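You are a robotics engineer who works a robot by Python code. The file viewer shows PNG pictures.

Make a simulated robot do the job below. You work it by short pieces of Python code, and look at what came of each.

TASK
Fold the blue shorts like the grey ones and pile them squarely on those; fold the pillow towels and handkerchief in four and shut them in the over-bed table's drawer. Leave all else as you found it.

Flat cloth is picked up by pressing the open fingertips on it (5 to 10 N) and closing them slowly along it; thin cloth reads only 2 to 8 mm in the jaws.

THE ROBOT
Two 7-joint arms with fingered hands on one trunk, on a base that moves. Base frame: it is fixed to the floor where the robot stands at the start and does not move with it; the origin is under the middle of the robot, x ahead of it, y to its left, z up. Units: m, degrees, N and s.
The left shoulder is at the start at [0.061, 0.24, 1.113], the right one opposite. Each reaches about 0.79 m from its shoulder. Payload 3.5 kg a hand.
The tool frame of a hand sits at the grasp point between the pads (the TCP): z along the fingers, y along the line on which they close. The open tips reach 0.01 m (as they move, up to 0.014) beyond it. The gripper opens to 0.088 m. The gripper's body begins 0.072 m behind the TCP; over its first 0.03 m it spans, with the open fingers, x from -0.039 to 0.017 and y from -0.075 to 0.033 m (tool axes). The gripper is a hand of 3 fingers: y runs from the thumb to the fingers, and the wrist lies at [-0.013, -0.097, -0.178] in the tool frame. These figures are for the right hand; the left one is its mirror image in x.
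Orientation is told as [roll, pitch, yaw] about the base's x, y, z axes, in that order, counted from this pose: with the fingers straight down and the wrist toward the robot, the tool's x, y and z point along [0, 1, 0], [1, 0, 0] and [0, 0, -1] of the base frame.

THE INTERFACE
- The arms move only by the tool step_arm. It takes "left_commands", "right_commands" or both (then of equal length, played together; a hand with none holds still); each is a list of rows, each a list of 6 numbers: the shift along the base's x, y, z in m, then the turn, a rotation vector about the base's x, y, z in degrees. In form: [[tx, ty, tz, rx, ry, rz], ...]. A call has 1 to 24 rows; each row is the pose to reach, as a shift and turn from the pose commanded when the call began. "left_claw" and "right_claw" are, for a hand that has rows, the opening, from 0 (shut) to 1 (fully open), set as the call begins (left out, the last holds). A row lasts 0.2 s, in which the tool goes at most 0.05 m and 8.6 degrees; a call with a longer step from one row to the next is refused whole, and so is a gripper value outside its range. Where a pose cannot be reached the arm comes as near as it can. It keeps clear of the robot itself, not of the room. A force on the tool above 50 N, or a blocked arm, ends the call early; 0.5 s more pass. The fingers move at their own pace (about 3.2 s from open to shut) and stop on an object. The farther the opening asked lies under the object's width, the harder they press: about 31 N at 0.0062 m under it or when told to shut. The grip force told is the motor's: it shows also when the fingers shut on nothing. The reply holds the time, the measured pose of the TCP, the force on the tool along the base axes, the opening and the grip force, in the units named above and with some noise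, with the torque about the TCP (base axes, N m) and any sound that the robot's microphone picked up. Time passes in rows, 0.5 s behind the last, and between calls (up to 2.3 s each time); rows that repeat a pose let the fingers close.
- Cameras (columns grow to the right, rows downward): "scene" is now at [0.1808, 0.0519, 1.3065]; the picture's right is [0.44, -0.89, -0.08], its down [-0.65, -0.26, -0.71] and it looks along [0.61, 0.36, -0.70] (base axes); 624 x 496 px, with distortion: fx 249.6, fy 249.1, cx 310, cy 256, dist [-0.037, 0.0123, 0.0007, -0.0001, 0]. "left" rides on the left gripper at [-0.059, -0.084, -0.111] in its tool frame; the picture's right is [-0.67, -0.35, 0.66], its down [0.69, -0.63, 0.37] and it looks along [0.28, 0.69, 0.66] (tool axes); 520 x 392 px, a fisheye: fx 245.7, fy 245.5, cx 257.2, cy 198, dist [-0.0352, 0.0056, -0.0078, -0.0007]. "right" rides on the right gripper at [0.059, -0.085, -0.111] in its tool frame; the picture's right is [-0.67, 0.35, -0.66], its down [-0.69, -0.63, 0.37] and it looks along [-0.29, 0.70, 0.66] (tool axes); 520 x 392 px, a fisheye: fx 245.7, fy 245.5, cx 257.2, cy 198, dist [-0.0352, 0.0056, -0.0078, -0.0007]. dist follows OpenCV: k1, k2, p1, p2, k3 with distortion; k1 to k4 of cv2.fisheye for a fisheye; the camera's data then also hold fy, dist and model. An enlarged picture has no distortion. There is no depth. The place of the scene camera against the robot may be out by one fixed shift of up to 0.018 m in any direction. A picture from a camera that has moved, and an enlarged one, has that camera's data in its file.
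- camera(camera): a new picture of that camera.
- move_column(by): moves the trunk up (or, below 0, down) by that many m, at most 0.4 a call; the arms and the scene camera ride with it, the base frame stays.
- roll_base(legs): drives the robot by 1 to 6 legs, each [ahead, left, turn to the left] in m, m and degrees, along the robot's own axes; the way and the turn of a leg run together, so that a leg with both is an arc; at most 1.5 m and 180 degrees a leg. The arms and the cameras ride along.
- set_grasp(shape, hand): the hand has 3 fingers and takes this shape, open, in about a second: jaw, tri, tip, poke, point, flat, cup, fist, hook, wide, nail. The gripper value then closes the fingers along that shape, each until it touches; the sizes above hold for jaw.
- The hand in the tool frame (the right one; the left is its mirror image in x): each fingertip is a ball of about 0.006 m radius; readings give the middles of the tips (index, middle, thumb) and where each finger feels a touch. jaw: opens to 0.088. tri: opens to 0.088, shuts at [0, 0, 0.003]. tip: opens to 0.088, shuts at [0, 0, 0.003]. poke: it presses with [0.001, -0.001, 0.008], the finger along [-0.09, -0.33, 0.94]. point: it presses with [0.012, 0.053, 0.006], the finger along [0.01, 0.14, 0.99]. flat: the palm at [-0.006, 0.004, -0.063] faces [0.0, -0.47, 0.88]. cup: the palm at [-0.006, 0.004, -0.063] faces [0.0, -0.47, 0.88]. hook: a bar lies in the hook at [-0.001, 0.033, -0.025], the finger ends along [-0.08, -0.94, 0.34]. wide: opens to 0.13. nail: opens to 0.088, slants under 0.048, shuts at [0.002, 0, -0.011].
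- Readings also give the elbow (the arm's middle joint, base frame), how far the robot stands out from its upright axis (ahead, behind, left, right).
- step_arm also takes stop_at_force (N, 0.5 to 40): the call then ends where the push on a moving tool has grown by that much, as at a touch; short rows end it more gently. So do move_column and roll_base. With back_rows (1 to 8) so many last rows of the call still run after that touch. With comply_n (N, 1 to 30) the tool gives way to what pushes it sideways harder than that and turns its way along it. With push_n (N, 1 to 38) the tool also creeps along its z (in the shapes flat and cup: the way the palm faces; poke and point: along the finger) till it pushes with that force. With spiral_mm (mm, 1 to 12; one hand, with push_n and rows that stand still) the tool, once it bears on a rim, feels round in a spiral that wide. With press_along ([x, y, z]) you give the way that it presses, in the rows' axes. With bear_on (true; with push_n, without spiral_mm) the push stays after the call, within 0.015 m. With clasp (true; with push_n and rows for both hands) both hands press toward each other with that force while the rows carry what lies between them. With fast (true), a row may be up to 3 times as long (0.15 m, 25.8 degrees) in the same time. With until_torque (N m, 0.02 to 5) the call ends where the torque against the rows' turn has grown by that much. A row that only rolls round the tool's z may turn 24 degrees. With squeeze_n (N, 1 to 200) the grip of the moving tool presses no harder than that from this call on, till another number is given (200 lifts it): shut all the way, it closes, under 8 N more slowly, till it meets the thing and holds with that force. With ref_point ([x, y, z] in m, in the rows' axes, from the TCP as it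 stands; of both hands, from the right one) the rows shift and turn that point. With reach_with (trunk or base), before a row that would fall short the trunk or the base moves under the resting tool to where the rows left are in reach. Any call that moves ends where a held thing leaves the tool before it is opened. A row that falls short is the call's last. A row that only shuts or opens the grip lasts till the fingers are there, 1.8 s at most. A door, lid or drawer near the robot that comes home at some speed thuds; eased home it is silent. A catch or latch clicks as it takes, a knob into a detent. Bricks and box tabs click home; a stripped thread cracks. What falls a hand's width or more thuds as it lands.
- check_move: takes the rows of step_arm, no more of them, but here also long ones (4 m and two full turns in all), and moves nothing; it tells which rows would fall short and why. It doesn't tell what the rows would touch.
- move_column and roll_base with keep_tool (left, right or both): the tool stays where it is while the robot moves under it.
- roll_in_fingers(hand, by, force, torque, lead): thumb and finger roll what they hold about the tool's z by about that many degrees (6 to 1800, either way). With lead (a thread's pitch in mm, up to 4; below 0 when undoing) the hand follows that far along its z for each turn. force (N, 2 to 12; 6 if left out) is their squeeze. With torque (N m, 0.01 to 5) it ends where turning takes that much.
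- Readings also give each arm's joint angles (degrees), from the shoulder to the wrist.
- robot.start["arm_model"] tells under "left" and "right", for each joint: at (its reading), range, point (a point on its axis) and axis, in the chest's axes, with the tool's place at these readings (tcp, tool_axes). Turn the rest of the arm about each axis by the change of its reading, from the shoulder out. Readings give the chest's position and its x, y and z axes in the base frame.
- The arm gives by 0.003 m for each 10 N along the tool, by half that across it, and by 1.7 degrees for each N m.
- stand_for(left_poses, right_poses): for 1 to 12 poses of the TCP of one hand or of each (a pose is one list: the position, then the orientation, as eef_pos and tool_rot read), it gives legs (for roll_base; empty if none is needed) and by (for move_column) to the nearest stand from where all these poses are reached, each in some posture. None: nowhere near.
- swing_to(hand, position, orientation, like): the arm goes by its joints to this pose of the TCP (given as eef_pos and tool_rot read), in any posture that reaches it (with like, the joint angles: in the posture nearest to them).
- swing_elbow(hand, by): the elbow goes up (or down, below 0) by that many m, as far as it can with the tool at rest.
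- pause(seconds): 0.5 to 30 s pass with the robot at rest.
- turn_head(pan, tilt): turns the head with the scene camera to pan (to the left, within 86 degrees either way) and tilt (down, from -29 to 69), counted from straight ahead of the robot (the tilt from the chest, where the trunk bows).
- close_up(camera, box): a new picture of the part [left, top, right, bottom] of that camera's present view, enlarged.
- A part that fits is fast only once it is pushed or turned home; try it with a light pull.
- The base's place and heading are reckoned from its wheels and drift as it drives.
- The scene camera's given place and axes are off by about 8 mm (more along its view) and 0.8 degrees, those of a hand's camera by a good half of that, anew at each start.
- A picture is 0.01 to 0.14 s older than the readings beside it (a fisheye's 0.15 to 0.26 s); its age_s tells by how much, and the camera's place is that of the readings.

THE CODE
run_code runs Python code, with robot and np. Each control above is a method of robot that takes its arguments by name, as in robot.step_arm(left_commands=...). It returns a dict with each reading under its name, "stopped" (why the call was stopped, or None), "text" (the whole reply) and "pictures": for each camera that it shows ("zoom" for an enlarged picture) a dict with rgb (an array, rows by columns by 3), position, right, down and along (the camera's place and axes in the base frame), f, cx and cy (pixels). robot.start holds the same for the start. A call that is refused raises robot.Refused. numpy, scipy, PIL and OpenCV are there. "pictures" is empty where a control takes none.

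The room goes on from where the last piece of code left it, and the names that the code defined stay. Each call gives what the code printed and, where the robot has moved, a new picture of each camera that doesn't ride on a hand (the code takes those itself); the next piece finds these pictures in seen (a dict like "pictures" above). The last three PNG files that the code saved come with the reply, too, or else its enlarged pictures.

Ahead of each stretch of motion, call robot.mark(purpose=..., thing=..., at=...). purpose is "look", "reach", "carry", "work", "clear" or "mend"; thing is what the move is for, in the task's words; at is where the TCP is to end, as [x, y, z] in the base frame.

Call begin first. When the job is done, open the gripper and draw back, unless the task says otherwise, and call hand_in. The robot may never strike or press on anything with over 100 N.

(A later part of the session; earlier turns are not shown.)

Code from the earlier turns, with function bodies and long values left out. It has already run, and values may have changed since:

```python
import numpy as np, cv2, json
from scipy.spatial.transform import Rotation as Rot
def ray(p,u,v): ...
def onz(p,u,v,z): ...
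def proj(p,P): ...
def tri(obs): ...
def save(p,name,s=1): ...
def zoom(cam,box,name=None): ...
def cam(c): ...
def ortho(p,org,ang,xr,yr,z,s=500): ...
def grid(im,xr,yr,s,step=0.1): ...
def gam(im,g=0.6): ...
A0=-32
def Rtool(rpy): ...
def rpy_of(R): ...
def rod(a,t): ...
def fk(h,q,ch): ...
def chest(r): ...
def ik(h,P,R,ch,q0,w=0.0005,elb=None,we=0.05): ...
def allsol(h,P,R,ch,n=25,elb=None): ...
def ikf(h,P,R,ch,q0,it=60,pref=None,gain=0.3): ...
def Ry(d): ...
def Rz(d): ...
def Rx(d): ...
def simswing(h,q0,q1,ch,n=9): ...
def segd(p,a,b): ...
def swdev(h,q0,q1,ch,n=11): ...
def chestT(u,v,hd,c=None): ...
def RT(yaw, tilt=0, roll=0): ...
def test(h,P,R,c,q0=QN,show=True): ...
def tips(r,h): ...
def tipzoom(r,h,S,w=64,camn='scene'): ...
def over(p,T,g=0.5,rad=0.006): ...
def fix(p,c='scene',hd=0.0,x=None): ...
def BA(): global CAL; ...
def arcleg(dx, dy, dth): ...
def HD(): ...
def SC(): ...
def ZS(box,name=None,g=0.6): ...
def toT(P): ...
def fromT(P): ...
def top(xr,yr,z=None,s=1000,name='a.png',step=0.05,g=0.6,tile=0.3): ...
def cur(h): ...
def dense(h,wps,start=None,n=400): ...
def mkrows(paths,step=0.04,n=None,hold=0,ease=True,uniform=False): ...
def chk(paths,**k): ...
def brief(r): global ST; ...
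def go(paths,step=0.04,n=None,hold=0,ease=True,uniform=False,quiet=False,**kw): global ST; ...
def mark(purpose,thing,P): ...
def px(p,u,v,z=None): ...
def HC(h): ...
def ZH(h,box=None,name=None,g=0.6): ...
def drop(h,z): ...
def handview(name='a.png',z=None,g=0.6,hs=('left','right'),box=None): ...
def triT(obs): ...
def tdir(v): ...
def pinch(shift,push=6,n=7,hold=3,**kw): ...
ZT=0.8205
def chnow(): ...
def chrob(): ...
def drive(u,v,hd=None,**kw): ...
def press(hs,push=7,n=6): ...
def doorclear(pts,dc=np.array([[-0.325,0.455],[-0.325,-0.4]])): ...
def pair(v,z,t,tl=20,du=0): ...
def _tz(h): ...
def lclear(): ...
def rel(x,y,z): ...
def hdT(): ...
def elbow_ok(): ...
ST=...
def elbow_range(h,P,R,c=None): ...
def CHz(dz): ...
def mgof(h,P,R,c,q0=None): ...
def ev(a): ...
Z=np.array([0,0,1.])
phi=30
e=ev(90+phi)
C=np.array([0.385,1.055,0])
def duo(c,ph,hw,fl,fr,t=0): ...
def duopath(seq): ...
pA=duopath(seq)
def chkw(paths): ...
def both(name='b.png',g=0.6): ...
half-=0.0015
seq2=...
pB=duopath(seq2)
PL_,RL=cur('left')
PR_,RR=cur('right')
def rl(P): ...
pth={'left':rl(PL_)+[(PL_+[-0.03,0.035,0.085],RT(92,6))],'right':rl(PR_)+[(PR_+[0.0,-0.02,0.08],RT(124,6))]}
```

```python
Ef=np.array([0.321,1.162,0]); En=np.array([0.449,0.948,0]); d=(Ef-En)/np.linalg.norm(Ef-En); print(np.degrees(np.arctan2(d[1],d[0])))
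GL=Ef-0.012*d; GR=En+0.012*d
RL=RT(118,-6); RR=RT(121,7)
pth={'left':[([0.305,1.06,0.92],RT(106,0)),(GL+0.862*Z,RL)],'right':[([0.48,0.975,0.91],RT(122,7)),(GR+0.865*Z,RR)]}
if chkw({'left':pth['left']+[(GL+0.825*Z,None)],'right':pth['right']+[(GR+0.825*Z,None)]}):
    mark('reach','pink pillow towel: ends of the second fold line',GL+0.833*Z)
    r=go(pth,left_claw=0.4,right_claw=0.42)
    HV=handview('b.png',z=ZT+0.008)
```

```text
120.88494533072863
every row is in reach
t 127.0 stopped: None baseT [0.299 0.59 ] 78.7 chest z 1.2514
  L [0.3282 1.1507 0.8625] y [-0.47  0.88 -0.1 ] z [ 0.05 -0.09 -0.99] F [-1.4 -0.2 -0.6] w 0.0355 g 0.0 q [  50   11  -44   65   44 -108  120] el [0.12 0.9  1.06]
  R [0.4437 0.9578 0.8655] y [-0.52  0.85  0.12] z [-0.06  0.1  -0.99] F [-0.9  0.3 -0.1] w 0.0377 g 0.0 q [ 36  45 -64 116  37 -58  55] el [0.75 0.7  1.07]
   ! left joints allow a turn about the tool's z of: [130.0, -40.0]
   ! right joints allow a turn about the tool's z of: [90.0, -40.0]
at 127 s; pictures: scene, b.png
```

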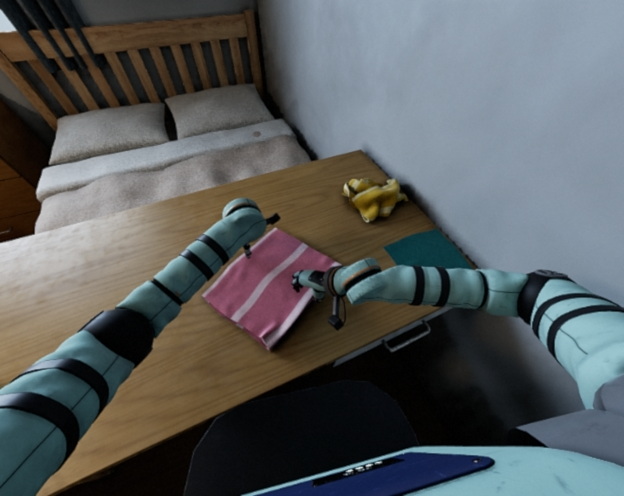

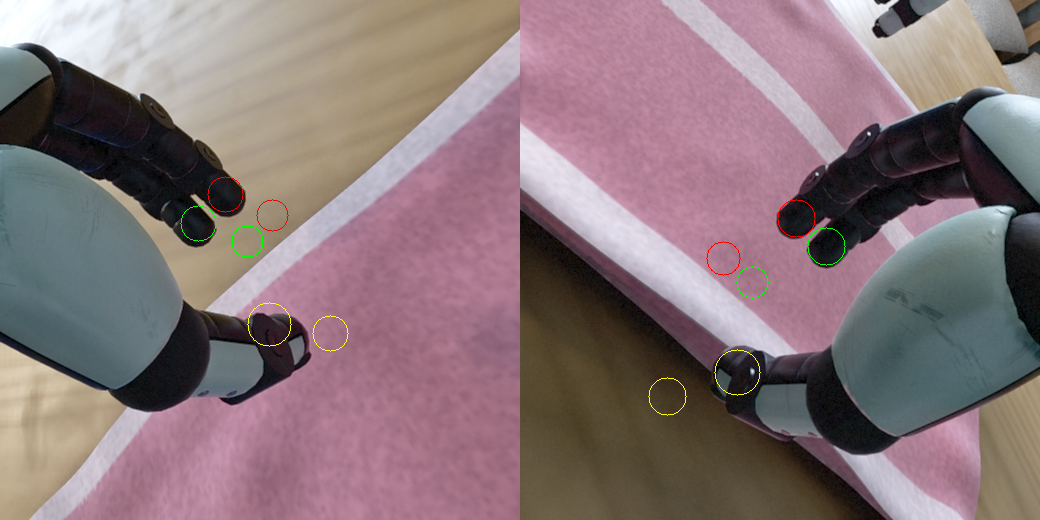

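```python
r=go({'left':[(GL-0.001*d+0.838*Z,RL)],'right':[(GR+0.005*d+0.84*Z,RR)]},n=3,quiet=True)
r=press(['left','right'],n=6)
HV=handview('b.png')
```

```text
t 129.9 stopped: None baseT [0.299 0.59 ] 78.7 chest z 1.2515
  L [0.3281 1.1507 0.8327] y [-0.47  0.88 -0.1 ] z [ 0.05 -0.09 -0.99] F [-2.7  1.5  4.8] w 0.0348 g 0.1 q [  50   10  -46   59   40 -101  118] el [0.13 0.9  1.06]
  R [0.4406 0.9624 0.8333] y [-0.51  0.85  0.12] z [-0.06  0.11 -0.99] F [ 0.3 -0.1  8.2] w 0.0355 g 0.2 q [ 33  42 -65 110  32 -53  53] el [0.74 0.7  1.06]
   ! left_mean force: [-1.27, 1.35, 2.33]
   ! right_mean force: [-0.49, -0.19, 3.21]
   ! right_touch: [-, -, [0.0029, -0.0271, 0.01]]
   ! left joints allow a turn about the tool's z of: [120.0, -30.0]
   ! right joints allow a turn about the tool's z of: [90.0, -40.0]
left [[0.3215, 1.1736, 0.8266], [0.31, 1.1662, 0.8274], [0.3394, 1.1287, 0.8323]]
right [[0.4234, 0.9819, 0.8334], [0.4353, 0.9877, 0.8322], [0.4525, 0.942, 0.8278]]
at 130 s; pictures: scene, b.png
```

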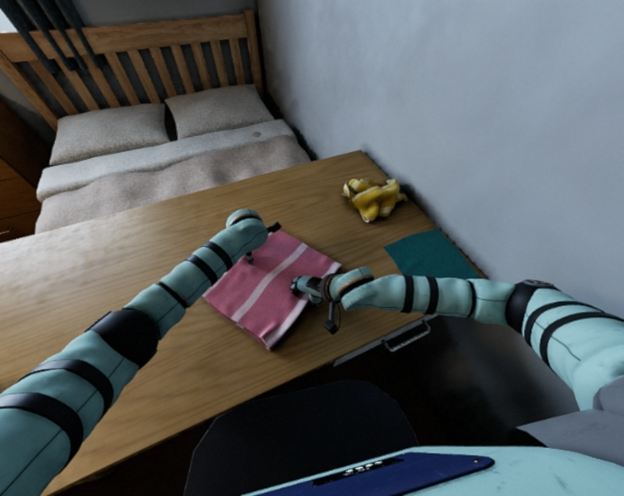

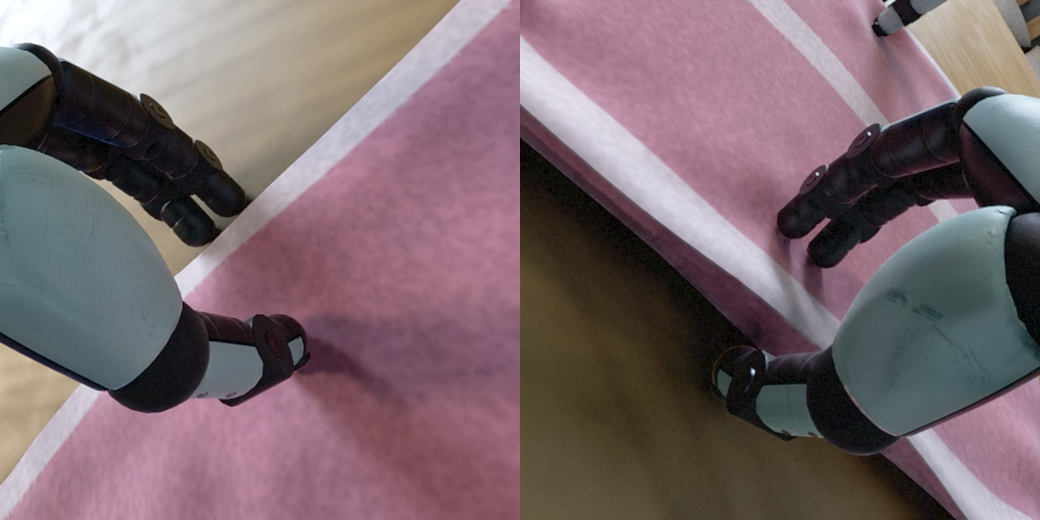

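```python
mark('work','pink pillow towel: second fold',GL+0.833*Z)
r=pinch({'left':-0.012*d,'right':0.012*d},push=7,n=6,hold=3)
print(ST['left_fingertips'],ST['right_fingertips'])
HV=handview('a.png')
PL_,RL=cur('left'); PR_,RR=cur('right'); print(np.linalg.norm(PL_-PR_))
r=go({'left':[(PL_+0.05*Z,RT(118,-12))],'right':[(PR_+0.05*Z,RT(121,16))]},n=5)
HV=handview('b.png'); both('c.png')
```

```text
t 132.2 stopped: None baseT [0.299 0.59 ] 78.7 chest z 1.2514
  L [0.3345 1.14   0.8327] y [-0.47  0.88 -0.11] z [ 0.05 -0.09 -0.99] F [-0.3 -1.   6.9] w 0.0 g 30.9 q [  49    9  -46   61   40 -103  120] el [0.13 0.89 1.06]
  R [0.4335 0.9729 0.8335] y [-0.51  0.85  0.13] z [-0.06  0.11 -0.99] F [-1.6  0.9  5.1] w 0.0045 g 30.8 q [ 34  40 -65 107  32 -53  53] el [0.73 0.71 1.05]
   ! left_mean force: [0.03, 2.35, 7.0]
   ! right_mean force: [0.25, 0.35, 6.51]
   ! left joints allow a turn about the tool's z of: [120.0, -30.0]
   ! right joints allow a turn about the tool's z of: [90.0, -40.0]
[[-0.0042, 0.0003, 0.0035], [0.0098, 0.0026, 0.0033], [0.0008, -0.0111, 0.0021]] [[0.0046, 0.0089, 0.0036], [-0.008, 0.0084, 0.0026], [-0.0013, -0.0074, 0.0007]]
0.1942561195947248
t 134.5 stopped: None baseT [0.299 0.59 ] 78.7 chest z 1.2514
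  L [0.3341 1.1401 0.879 ] y [-0.46  0.86 -0.21] z [ 0.1  -0.18 -0.98] F [-2.2  0.1 -0.7] w 0.0 g 31.1 q [  50   10  -37   67   49 -114  118] el [0.12 0.9  1.06]
  R [0.4338 0.9721 0.8799] y [-0.5   0.83  0.27] z [-0.14  0.23 -0.96] F [-0.4 -0.7 -0.5] w 0.0025 g 30.7 q [ 31  44 -60 116  27 -50  54] el [0.75 0.69 1.06]
   ! left joints allow a turn about the tool's z of: [130.0, -40.0]
   ! right joints allow a turn about the tool's z of: [80.0, -190.0]
at 135 s; pictures: scene, a.png, b.png, c.png
```

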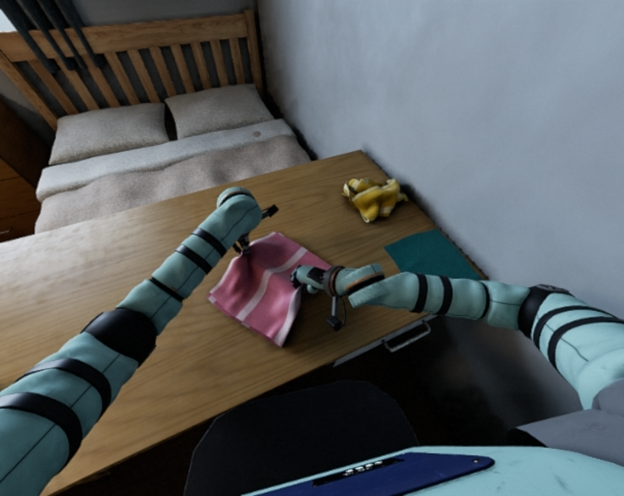

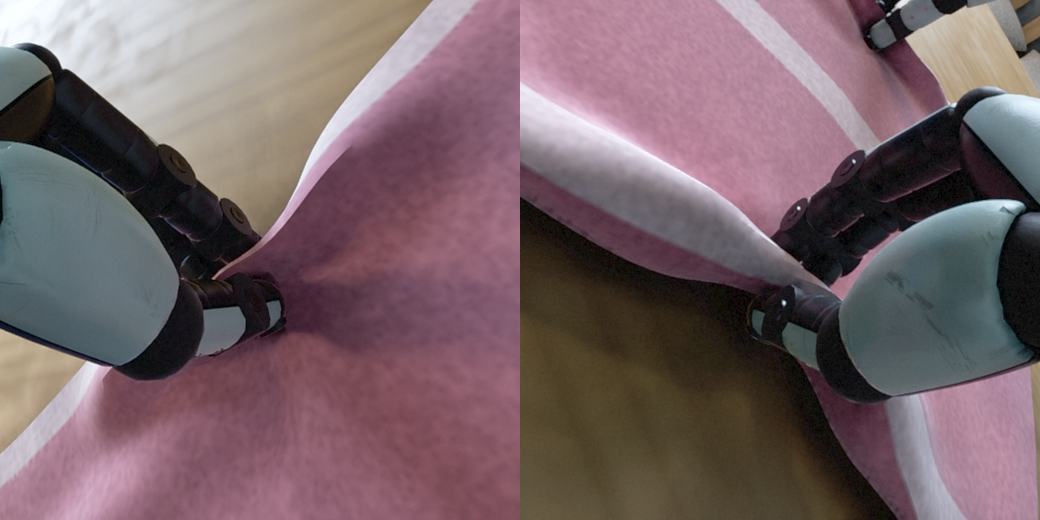

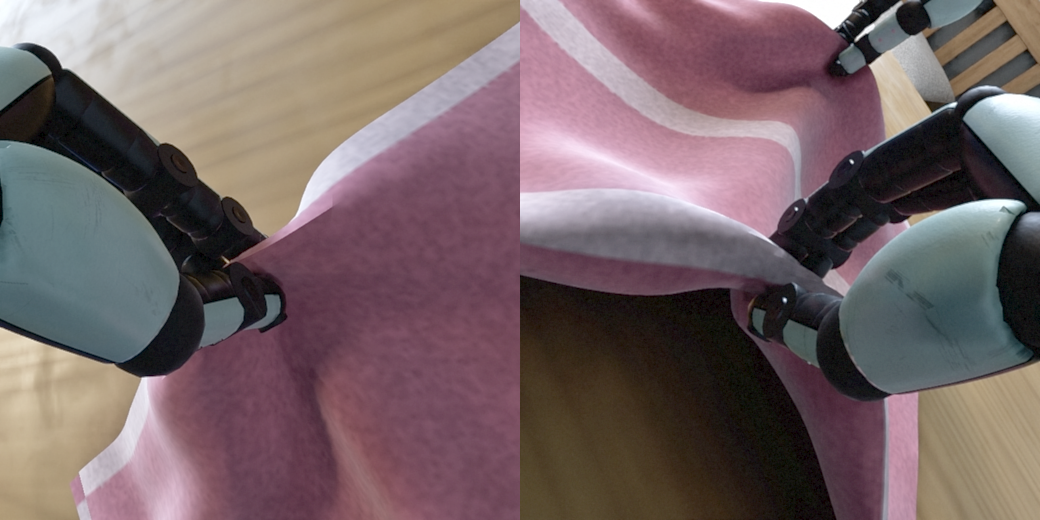

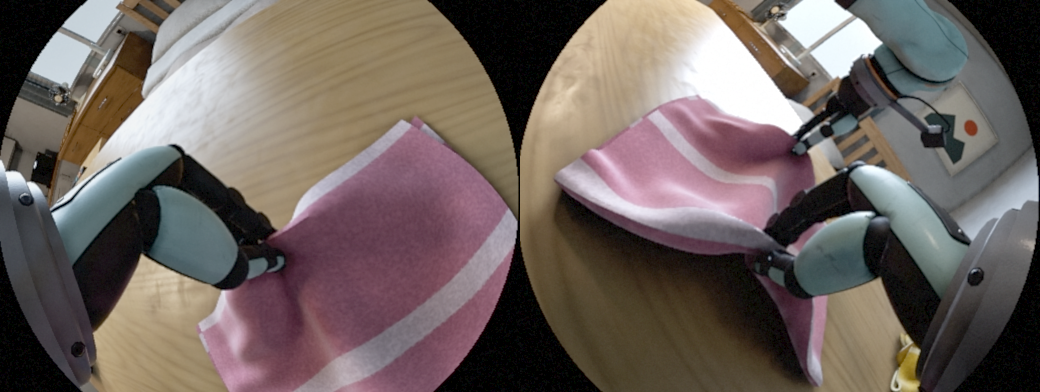

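```python
ZS([190,205,340,350],'a.png',0.55)
ZH('left',[270,90,450,270],'b.png',0.55)
ZH('left',[170,230,330,390],'c.png',0.55)
print(ST['left_fingertips'])
```

```text
[[-0.0056, 0.0001, 0.0033], [0.0092, 0.0023, 0.0027], [-0.0006, -0.0121, 0.0016]]
at 135 s; pictures: a.png, b.png, c.png
```

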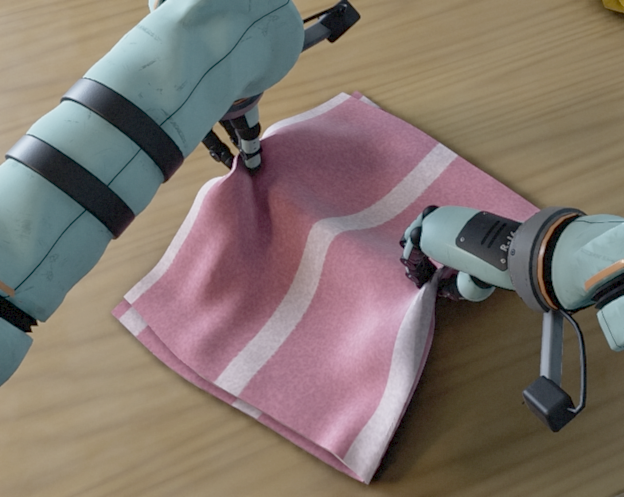

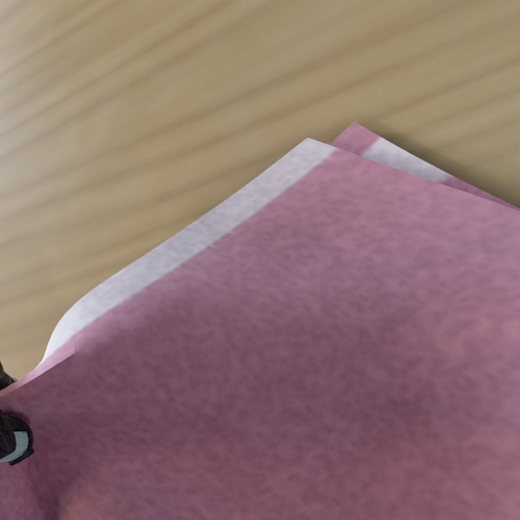

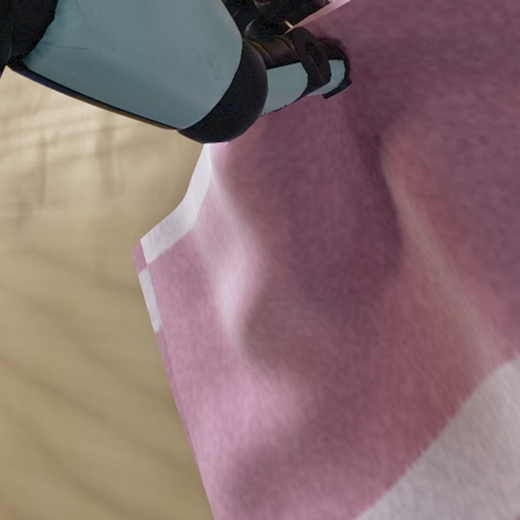

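```python
p=ZS([190,205,340,350])
a,b=px(p,112,313),px(p,357,92); print(a,b,np.linalg.norm(a-b))
a,b=px(p,124,297,ZT+0.007),px(p,343,93,ZT+0.007); print(a,b,np.linalg.norm(a-b))
ZH('right',[60,180,320,392],'a.png',0.3)
```

```text
[0.2029 1.0704 0.8245] [0.4532 1.2133 0.8245] 0.2881627007049573
[0.2146 1.079  0.8275] [0.4401 1.2145 0.8275] 0.2631450865188817
at 135 s; pictures: a.png
```

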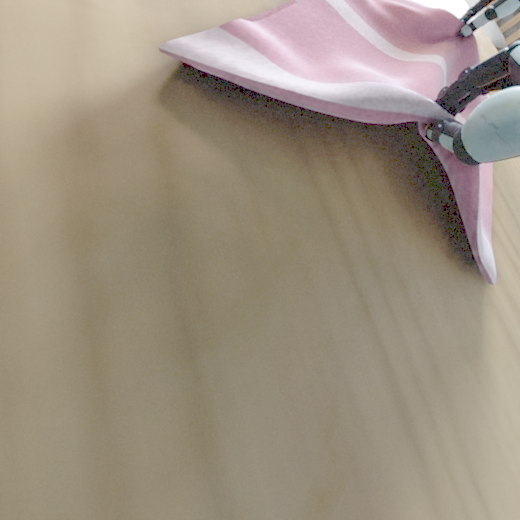

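```python
mark('mend','pink pillow towel: left hand caught only the top layer',GL-0.01*d+0.833*Z)
r=go({'left':[(PL_+0.008*Z+0.002*d,RT(118,-6))],'right':[(PR_+0.004*Z+0.002*d,RT(121,9))]},n=4,quiet=True)
P=cur('left')[0]
r=go({'left':[(P+0.002*Z,None),(P+0.008*Z+0.004*d,None),(P+0.03*Z+0.004*d,None)]},n=7,uniform=True,ease=False,left_claw=0.66)
HV=handview('b.png',z=ZT+0.008); p=ZS([190,205,340,350],'a.png',0.55); both('c.png')
```

```text
t 138.5 stopped: None baseT [0.299 0.59 ] 78.7 chest z 1.2511
  L [0.3309 1.1458 0.8709] y [-0.47  0.88 -0.11] z [ 0.05 -0.09 -0.99] F [-2.3  0.7 -2.8] w 0.0565 g 0.0 q [  49   10  -42   67   44 -112  120] el [0.12 0.9  1.06]
  R [0.4327 0.974  0.8381] y [-0.51  0.85  0.16] z [-0.08  0.13 -0.99] F [-0.8 -1.8  1. ] w 0.0025 g 30.9 q [ 33  40 -64 108  31 -52  52] el [0.73 0.7  1.05]
   ! left joints allow a turn about the tool's z of: [130.0, -40.0]
at 139 s; pictures: scene, b.png, a.png, c.png
```

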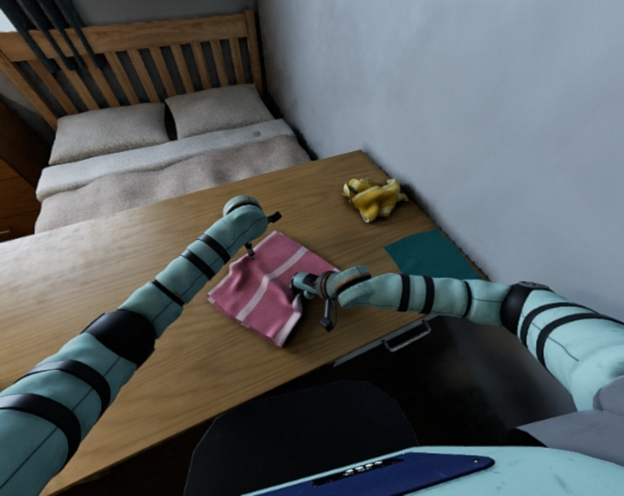

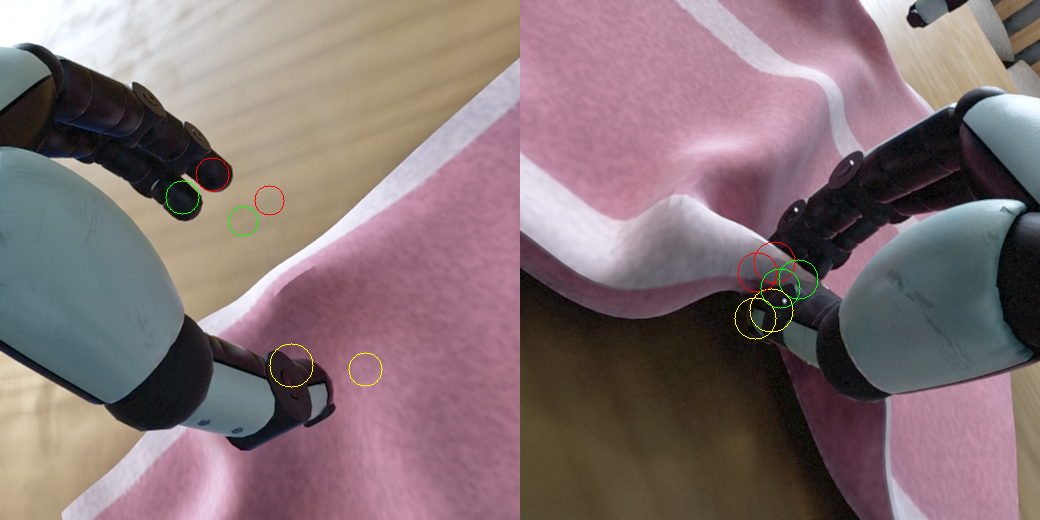

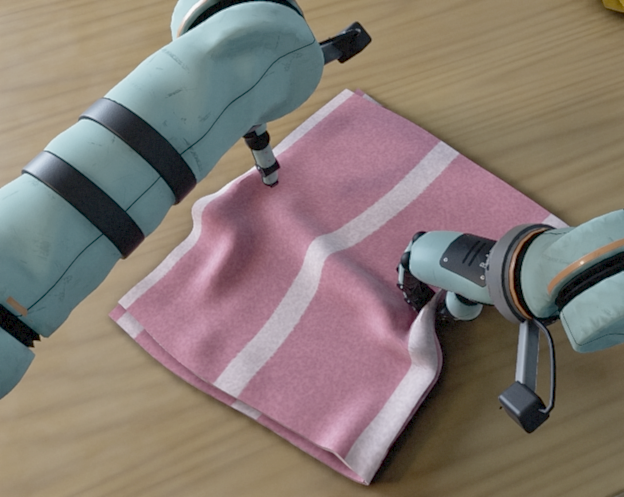

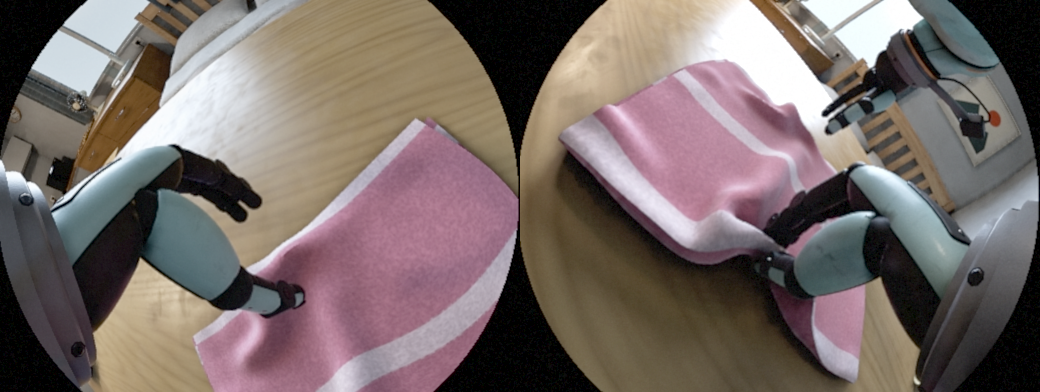

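```python
print(px(HV[0],270,272,ZT+0.015),px(HV[0],400,165,ZT+0.008),[toT(t) for t in tips(ST,'left')])
P=cur('left')[0]; P[2]=0
r=go({'left':[(P-0.010*d+0.852*Z,RT(118,-5)),(P-0.011*d+0.839*Z,RT(118,-5))]},n=4,quiet=True)
r=press(['left'],n=6)
HV=handview('a.png')
r=pinch({'left':-0.018*d},push=7,n=10,hold=3)
print(ST['left_fingertips'])
HV=handview('b.png'); p=ZS([190,205,340,350],'c.png',0.55)
```

```text
[0.3212 1.1483 0.8355] [0.3715 1.1767 0.8285] [array([0.3189, 1.1782, 0.8641]), array([0.3061, 1.1727, 0.8649]), array([0.3486, 1.1142, 0.873 ])]
t 141.8 stopped: None baseT [0.299 0.59 ] 78.7 chest z 1.2512
  L [0.3364 1.1364 0.8326] y [-0.47  0.88 -0.08] z [ 0.04 -0.07 -1.  ] F [-2.1 -0.1  8.9] w 0.0595 g 0.1 q [  48    8  -46   62   38 -104  121] el [0.13 0.89 1.05]
  R [0.4327 0.9738 0.8381] y [-0.51  0.85  0.16] z [-0.08  0.13 -0.99] F [-0.4 -1.6  0.8] w 0.0025 g 31.2 q [ 33  40 -64 108  31 -51  52] el [0.73 0.7  1.05]
   ! left_mean force: [-1.02, 0.79, 3.65]
   ! left_touch: [-, [0.0069, 0.0347, 0.0101], -]
   ! right_mean force: [-1.51, -1.03, 0.73]
   ! left joints allow a turn about the tool's z of: [130.0, -30.0]
left [[0.3243, 1.1689, 0.8268], [0.3115, 1.1634, 0.8276], [0.3528, 1.1045, 0.8333]]
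t 144.9 stopped: None baseT [0.299 0.59 ] 78.7 chest z 1.2511
  L [0.346  1.121  0.8324] y [-0.47  0.88 -0.09] z [ 0.04 -0.08 -1.  ] F [-3.3  0.7  5.3] w 0.0 g 30.6 q [  46    7  -46   64   38 -107  123] el [0.13 0.88 1.04]
  R [0.4328 0.9739 0.8382] y [-0.51  0.85  0.16] z [-0.08  0.13 -0.99] F [-0.8 -1.4  0.8] w 0.0025 g 31.4 q [ 33  40 -64 108  31 -51  52] el [0.73 0.7  1.05]
   ! left_mean force: [-1.44, 1.78, 7.23]
   ! right_mean force: [-1.52, -0.9, 0.64]
   ! left joints allow a turn about the tool's z of: [130.0, -40.0]
[[-0.0048, 0.0021, 0.003], [0.0104, 0.0008, 0.004], [0.0012, -0.015, 0.0024]]
at 145 s; pictures: scene, a.png, b.png, c.png
```

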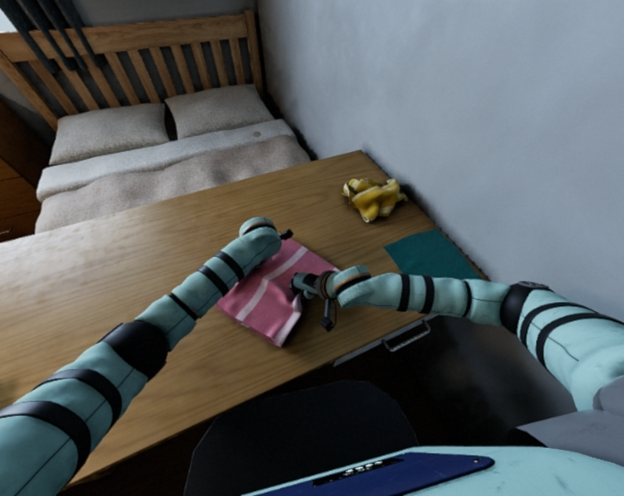

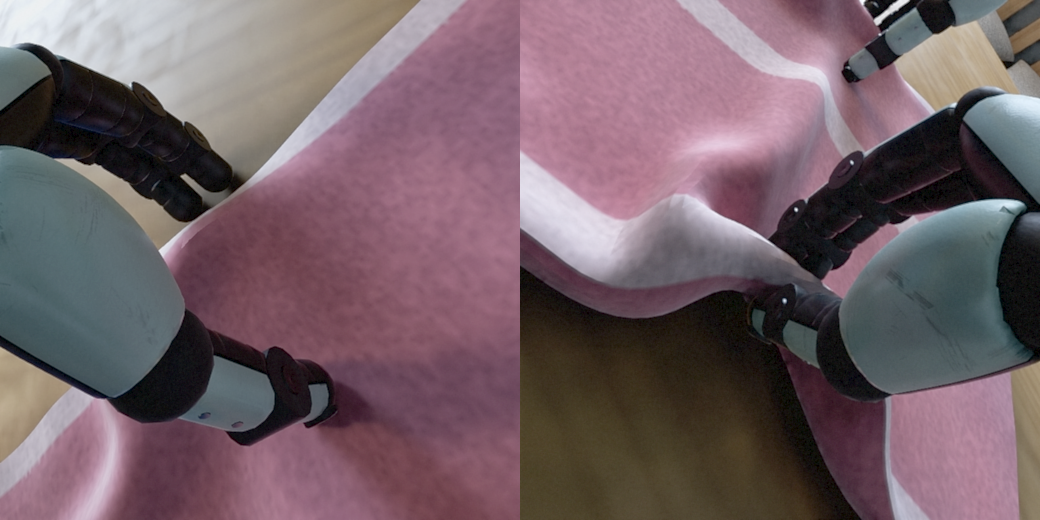

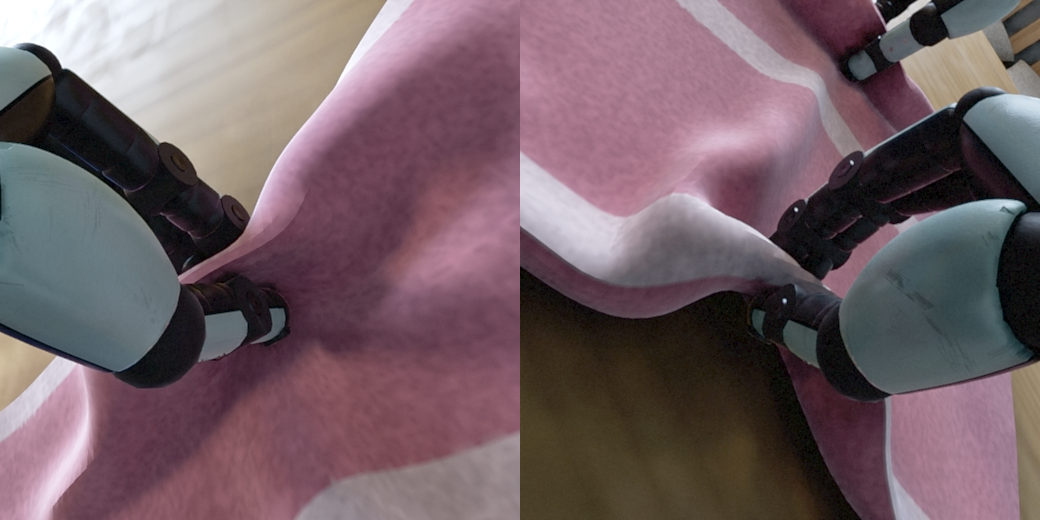

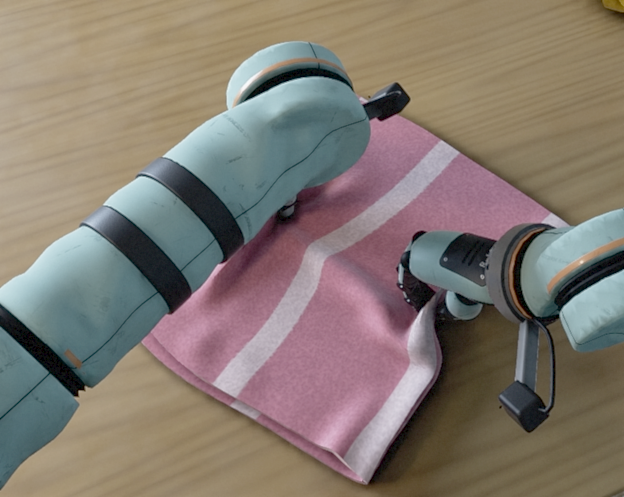

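```python
mark('work','pink pillow towel: second fold',[0.49,1.0,0.85])
PL_,RL=cur('left'); PR_,RR=cur('right'); PL_[2]=0; PR_[2]=0
r=go({'left':[(PL_+0.92*Z+0.002*d,RT(118,-15))],'right':[(PR_+0.92*Z,RT(121,20))]},n=6)
print(ST['left_fingertips'])
HV=handview('b.png'); both('c.png'); p=ZS([190,205,340,350],'a.png',0.55)
```

```text
t 147.1 stopped: None baseT [0.299 0.59 ] 78.7 chest z 1.251
  L [0.3447 1.1223 0.9177] y [-0.45  0.85 -0.26] z [ 0.12 -0.23 -0.97] F [-1.7  0.5 -1.7] w 0.0 g 30.4 q [  49    8  -32   74   57 -128  124] el [0.13 0.9  1.06]
  R [0.4326 0.9746 0.9204] y [-0.49  0.81  0.34] z [-0.18  0.29 -0.94] F [-0.3 -1.1 -0.5] w 0.0022 g 31.1 q [ 31  46 -58 122  26 -51  56] el [0.76 0.68 1.07]
   ! left joints allow a turn about the tool's z of: [140.0, -50.0]
   ! right joints allow a turn about the tool's z of: [80.0, -180.0]
[[-0.006, 0.0008, 0.0029], [0.0106, -0.0002, 0.0032], [-0.0001, -0.0149, 0.003]]
at 147 s; pictures: scene, b.png, c.png, a.png
```

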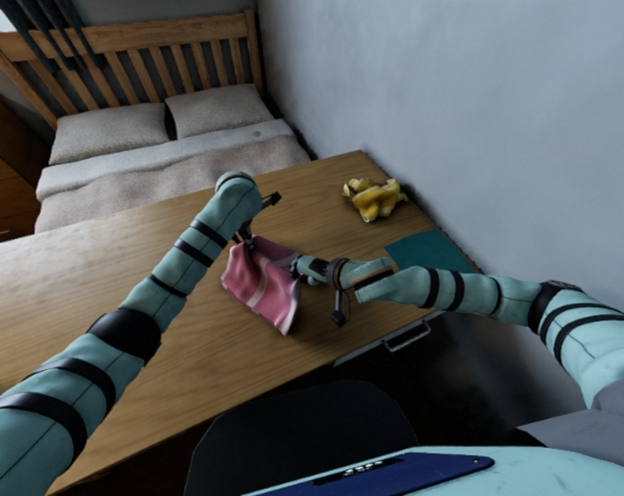

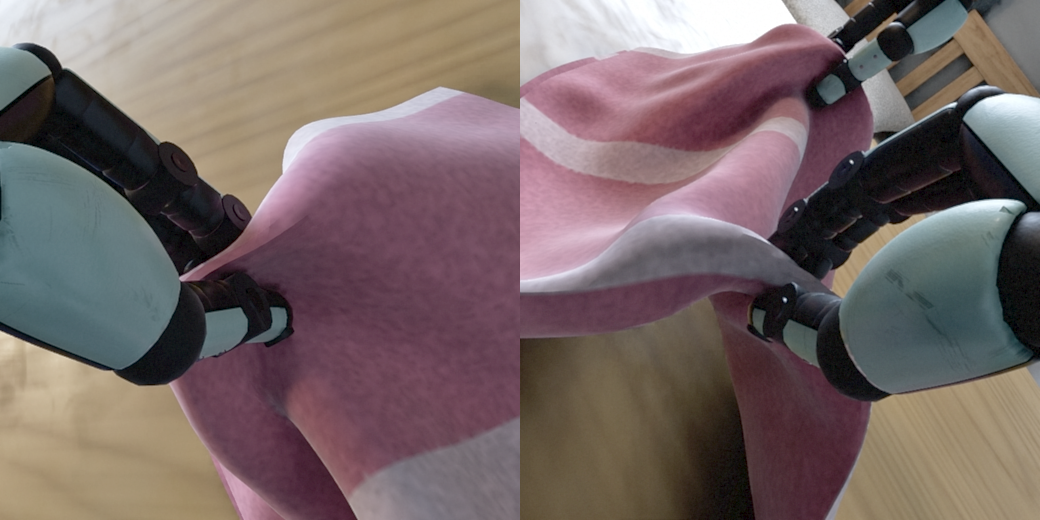

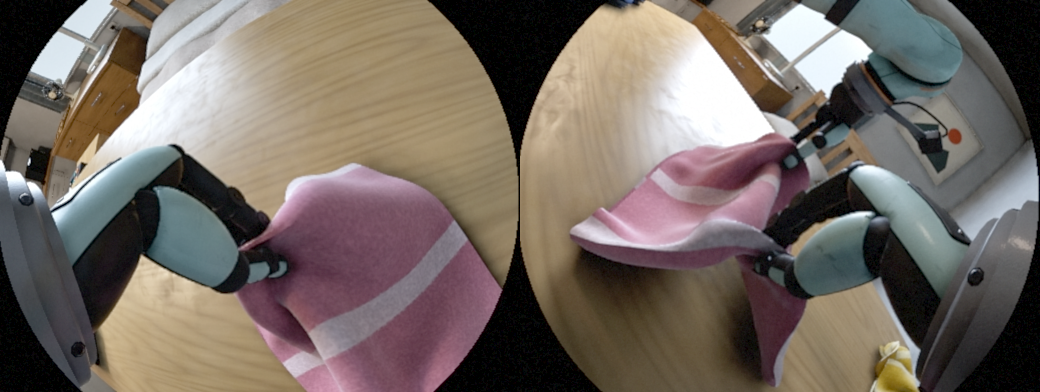

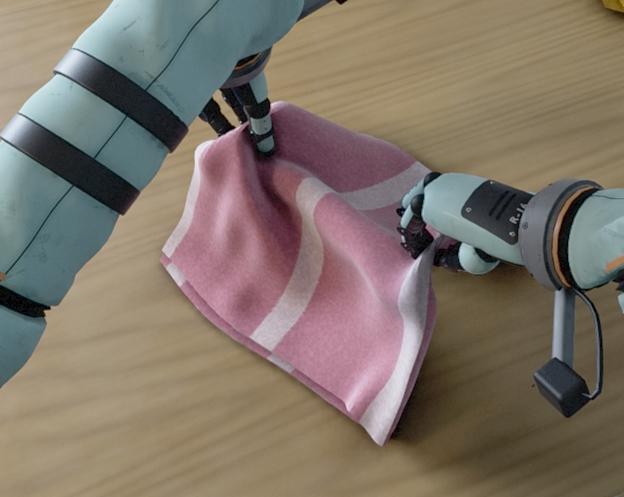

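```python
l=np.array([d[1],-d[0],0])
sh=-0.07*l+0.01*d
pth={'left':[(PL_+0.975*Z+0.003*d-0.01*l,RT(116,-20)),(PL_+1.0*Z+0.003*d+sh,RT(116,-22))],'right':[(PR_+0.975*Z-0.01*l,RT(121,33)),(PR_+1.0*Z+sh,RT(121,42))]}
if chkw(pth):
    r=go(pth,step=0.02,uniform=True)
    HV=handview('b.png'); both('c.png'); p=ZS([170,185,340,350],'a.png',0.55)
```

```text
every row is in reach
t 149.7 stopped: None baseT [0.299 0.59 ] 78.7 chest z 1.2509
  L [0.2792 1.0963 0.9994] y [-0.41  0.83 -0.37] z [ 0.16 -0.34 -0.93] F [-1.   0.9 -0.1] w 0.0 g 31.2 q [  55   30  -39   94  100 -144  145] el [0.03 0.94 1.12]
  R [0.367  0.947  0.9995] y [-0.38  0.64  0.67] z [-0.34  0.57 -0.74] F [-0.6 -1.5  0.5] w 0.0022 g 30.9 q [ 17  35 -52 132   0 -47  57] el [0.71 0.63 1.  ]
   ! left joints allow a turn about the tool's z of: [170.0, -60.0]
   ! right joints allow a turn about the tool's z of: [50.0, -160.0]
at 152 s; pictures: scene, b.png, c.png, a.png
```

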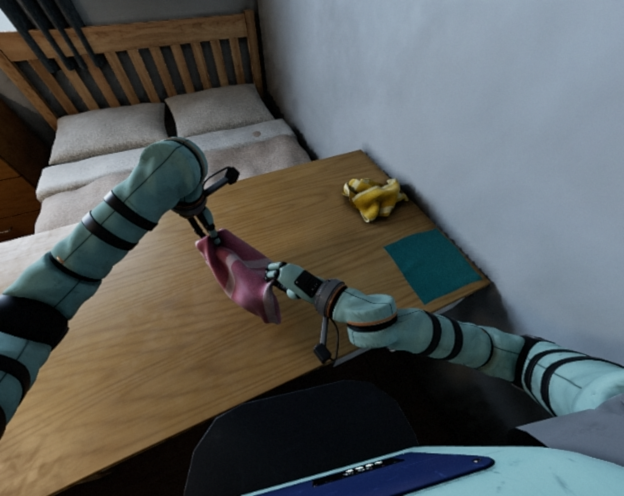

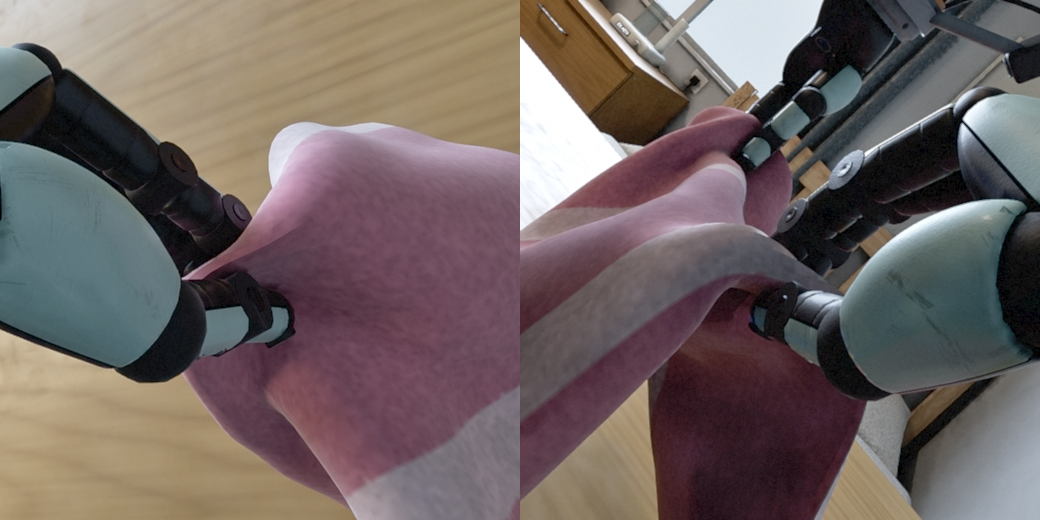

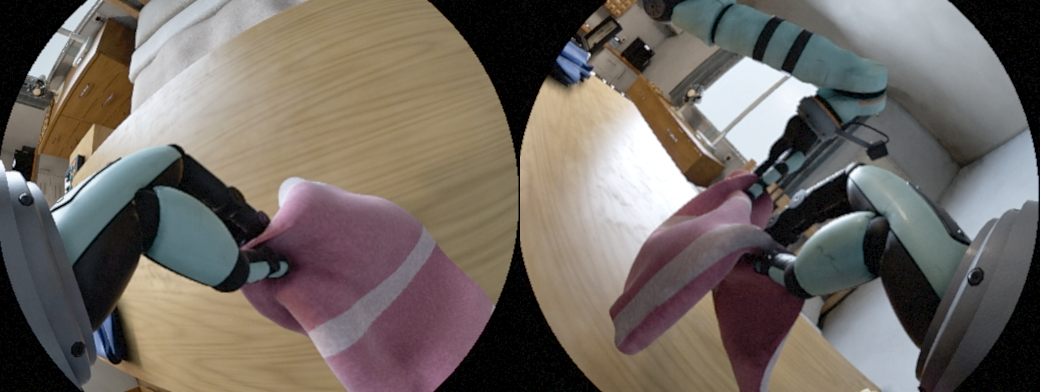

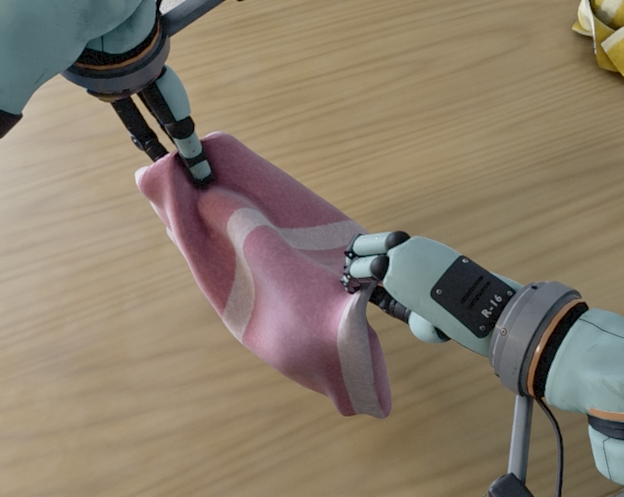

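```python
PL_,RL=cur('left'); PR_,RR=cur('right'); PL_[2]=0; PR_[2]=0
def Rax(a,deg): return Rot.from_rotvec(np.array(a)*deg,degrees=True).as_matrix()
def st2(s,z,roll,tl,tr,dd=0.05):
    o=s*l+dd*d+z*Z
    return (PL_+o,Rax(d,-roll)@RT(116,tl)),(PR_+o,Rax(d,-roll)@RT(121,tr))
seqA=[st2(0.09,1.005,18,-18,38,0.03),st2(0.175,0.995,36,-15,34)]
seqB=[st2(0.13,0.955,38,-15,32),st2(0.07,0.915,38,-15,30),st2(0.0,0.858,36,-15,26)]
chkw(duopath(seqA+seqB))
c=chnow()
for s in seqA+seqB:
    test('left',*s[0],c,np.array(ST['left_joint angles'])); test('right',*s[1],c,np.array(ST['right_joint angles']))
```

```text
every row is in reach
  left [0.341  1.1683 1.005 ] err 0.000 0.0 mg 46 [  56   23  -35   83   68 -110  120] el [0.07 0.94 1.11]
  right [0.4289 1.0189 1.005 ] err 0.000 0.0 mg 19 [ 30  43 -51 124   8 -47  48] el [0.74 0.69 1.05]
  left [0.4037 1.2291 0.995 ] err 0.000 0.0 mg 38 [ 56  15 -32  68  45 -77 108] el [0.11 0.93 1.1 ]
  right [0.4916 1.0797 0.995 ] err 0.000 0.0 mg 30 [ 39  47 -56 114   4 -43  41] el [0.76 0.71 1.09]
  left [0.3651 1.206  0.955 ] err 0.000 0.0 mg 41 [ 44  18 -30  78  40 -74 105] el [0.07 0.9  1.05]
  right [0.4529 1.0566 0.955 ] err 0.000 0.0 mg 30 [ 34  39 -59 113  -3 -51  42] el [0.73 0.71 1.05]
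  left [0.3136 1.1752 0.915 ] err 0.000 0.0 mg 45 [ 33  23 -28  87  39 -71 102] el [0.03 0.86 1.02]
  right [0.4014 1.0258 0.915 ] err 0.000 0.0 mg 33 [ 29  30 -63 110 -11 -57  43] el [0.69 0.7  1.01]
  left [0.2535 1.1392 0.858 ] err 0.000 0.0 mg 51 [ 22  28 -28  92  37 -64  98] el [-0.02  0.81  1.  ]
  right [0.3414 0.9899 0.858 ] err 0.000 0.0 mg 40 [ 23  18 -67 102 -19 -61  47] el [0.62 0.67 0.98]
at 154 s; pictures: scene
```

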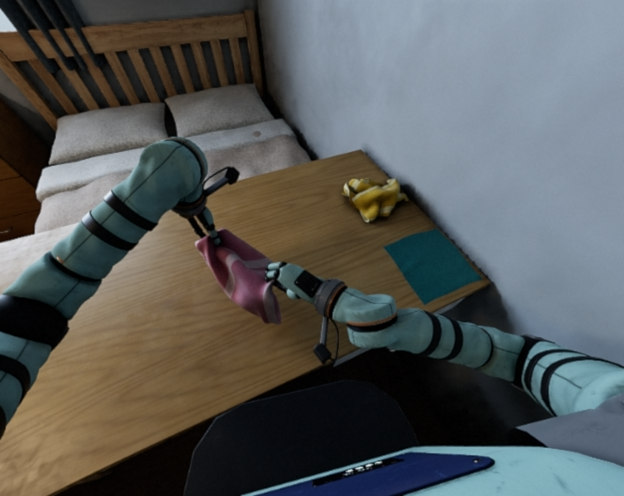

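```python
r=go(duopath(seqA),step=0.03,quiet=True)
both('a.png')
r=go(duopath(seqB[:2]),step=0.016)
both('c.png'); p=ZS([190,170,360,335],'b.png',0.55)
```

```text
t 161.7 stopped: None baseT [0.299 0.59 ] 78.7 chest z 1.2515
  L [0.3128 1.1746 0.915 ] y [-0.3   0.94 -0.15] z [ 0.63  0.08 -0.77] F [-1.1  0.5  0.3] w 0.0 g 31.0 q [ 36  28 -36  89  40 -68 109] el [0.01 0.87 1.04]
  R [0.4005 1.0248 0.9154] y [-0.71  0.58  0.39] z [ 0.2   0.7  -0.69] F [ 0.2 -1.6  0.1] w 0.0022 g 30.0 q [ 28  30 -62 111 -10 -57  42] el [0.68 0.69 1.01]
   ! left joints allow a turn about the tool's z of: [130.0, -100.0]
   ! right joints allow a turn about the tool's z of: [70.0, -190.0]
at 162 s; pictures: scene, a.png, c.png, b.png
```

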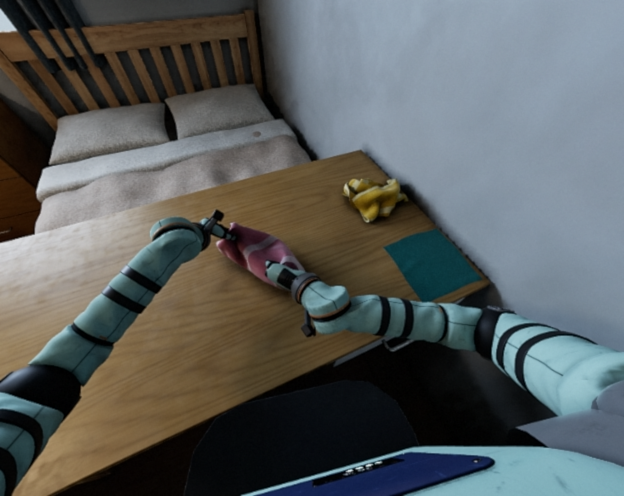

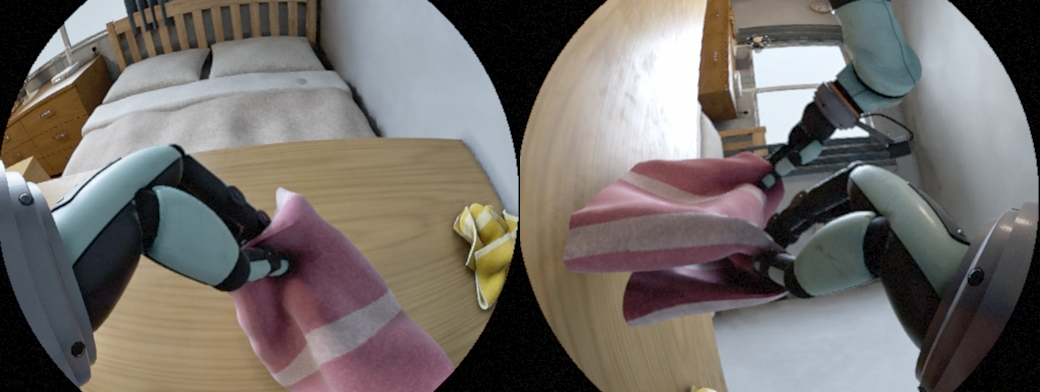

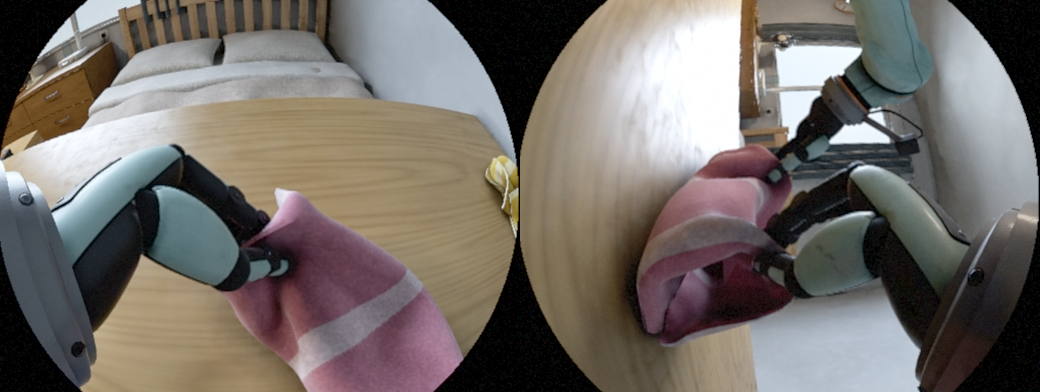

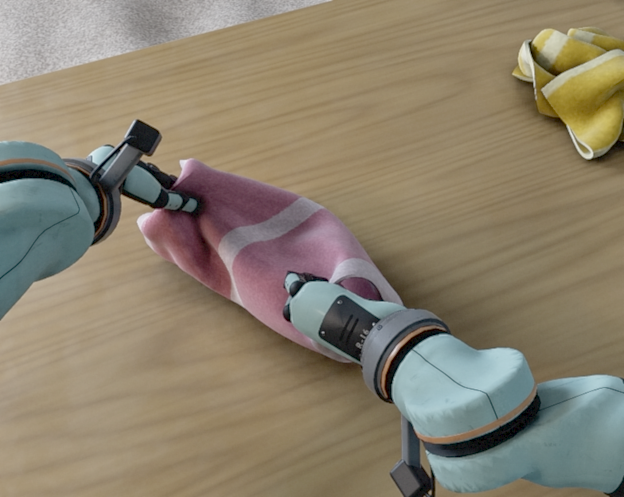

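```python
seqC=[st2(0.015,0.878,38,-15,28),st2(-0.03,0.858,38,-15,26)]
if chkw(duopath(seqC)):
    r=go(duopath(seqC),step=0.016)
    both('c.png'); m=top((0.1,0.65),(0.8,1.35),s=1400)
```

```text
every row is in reach
t 164.5 stopped: None baseT [0.299 0.59 ] 78.7 chest z 1.2512
  L [0.228  1.1242 0.8581] y [-0.3   0.94 -0.16] z [ 0.63  0.07 -0.77] F [-0.7  0.9 -1.6] w 0.0 g 30.4 q [ 21  39 -35  98  37 -58 106] el [-0.07  0.81  1.03]
  R [0.3159 0.9746 0.8582] y [-0.69  0.64  0.35] z [ 0.25  0.66 -0.71] F [ 1.4 -1.   0.2] w 0.0022 g 30.6 q [ 20  13 -68 101 -24 -65  46] el [0.6  0.66 0.97]
   ! left joints allow a turn about the tool's z of: [150.0, -130.0]
   ! right joints allow a turn about the tool's z of: [50.0, -180.0]
at 164 s; pictures: scene, c.png, a.png
```

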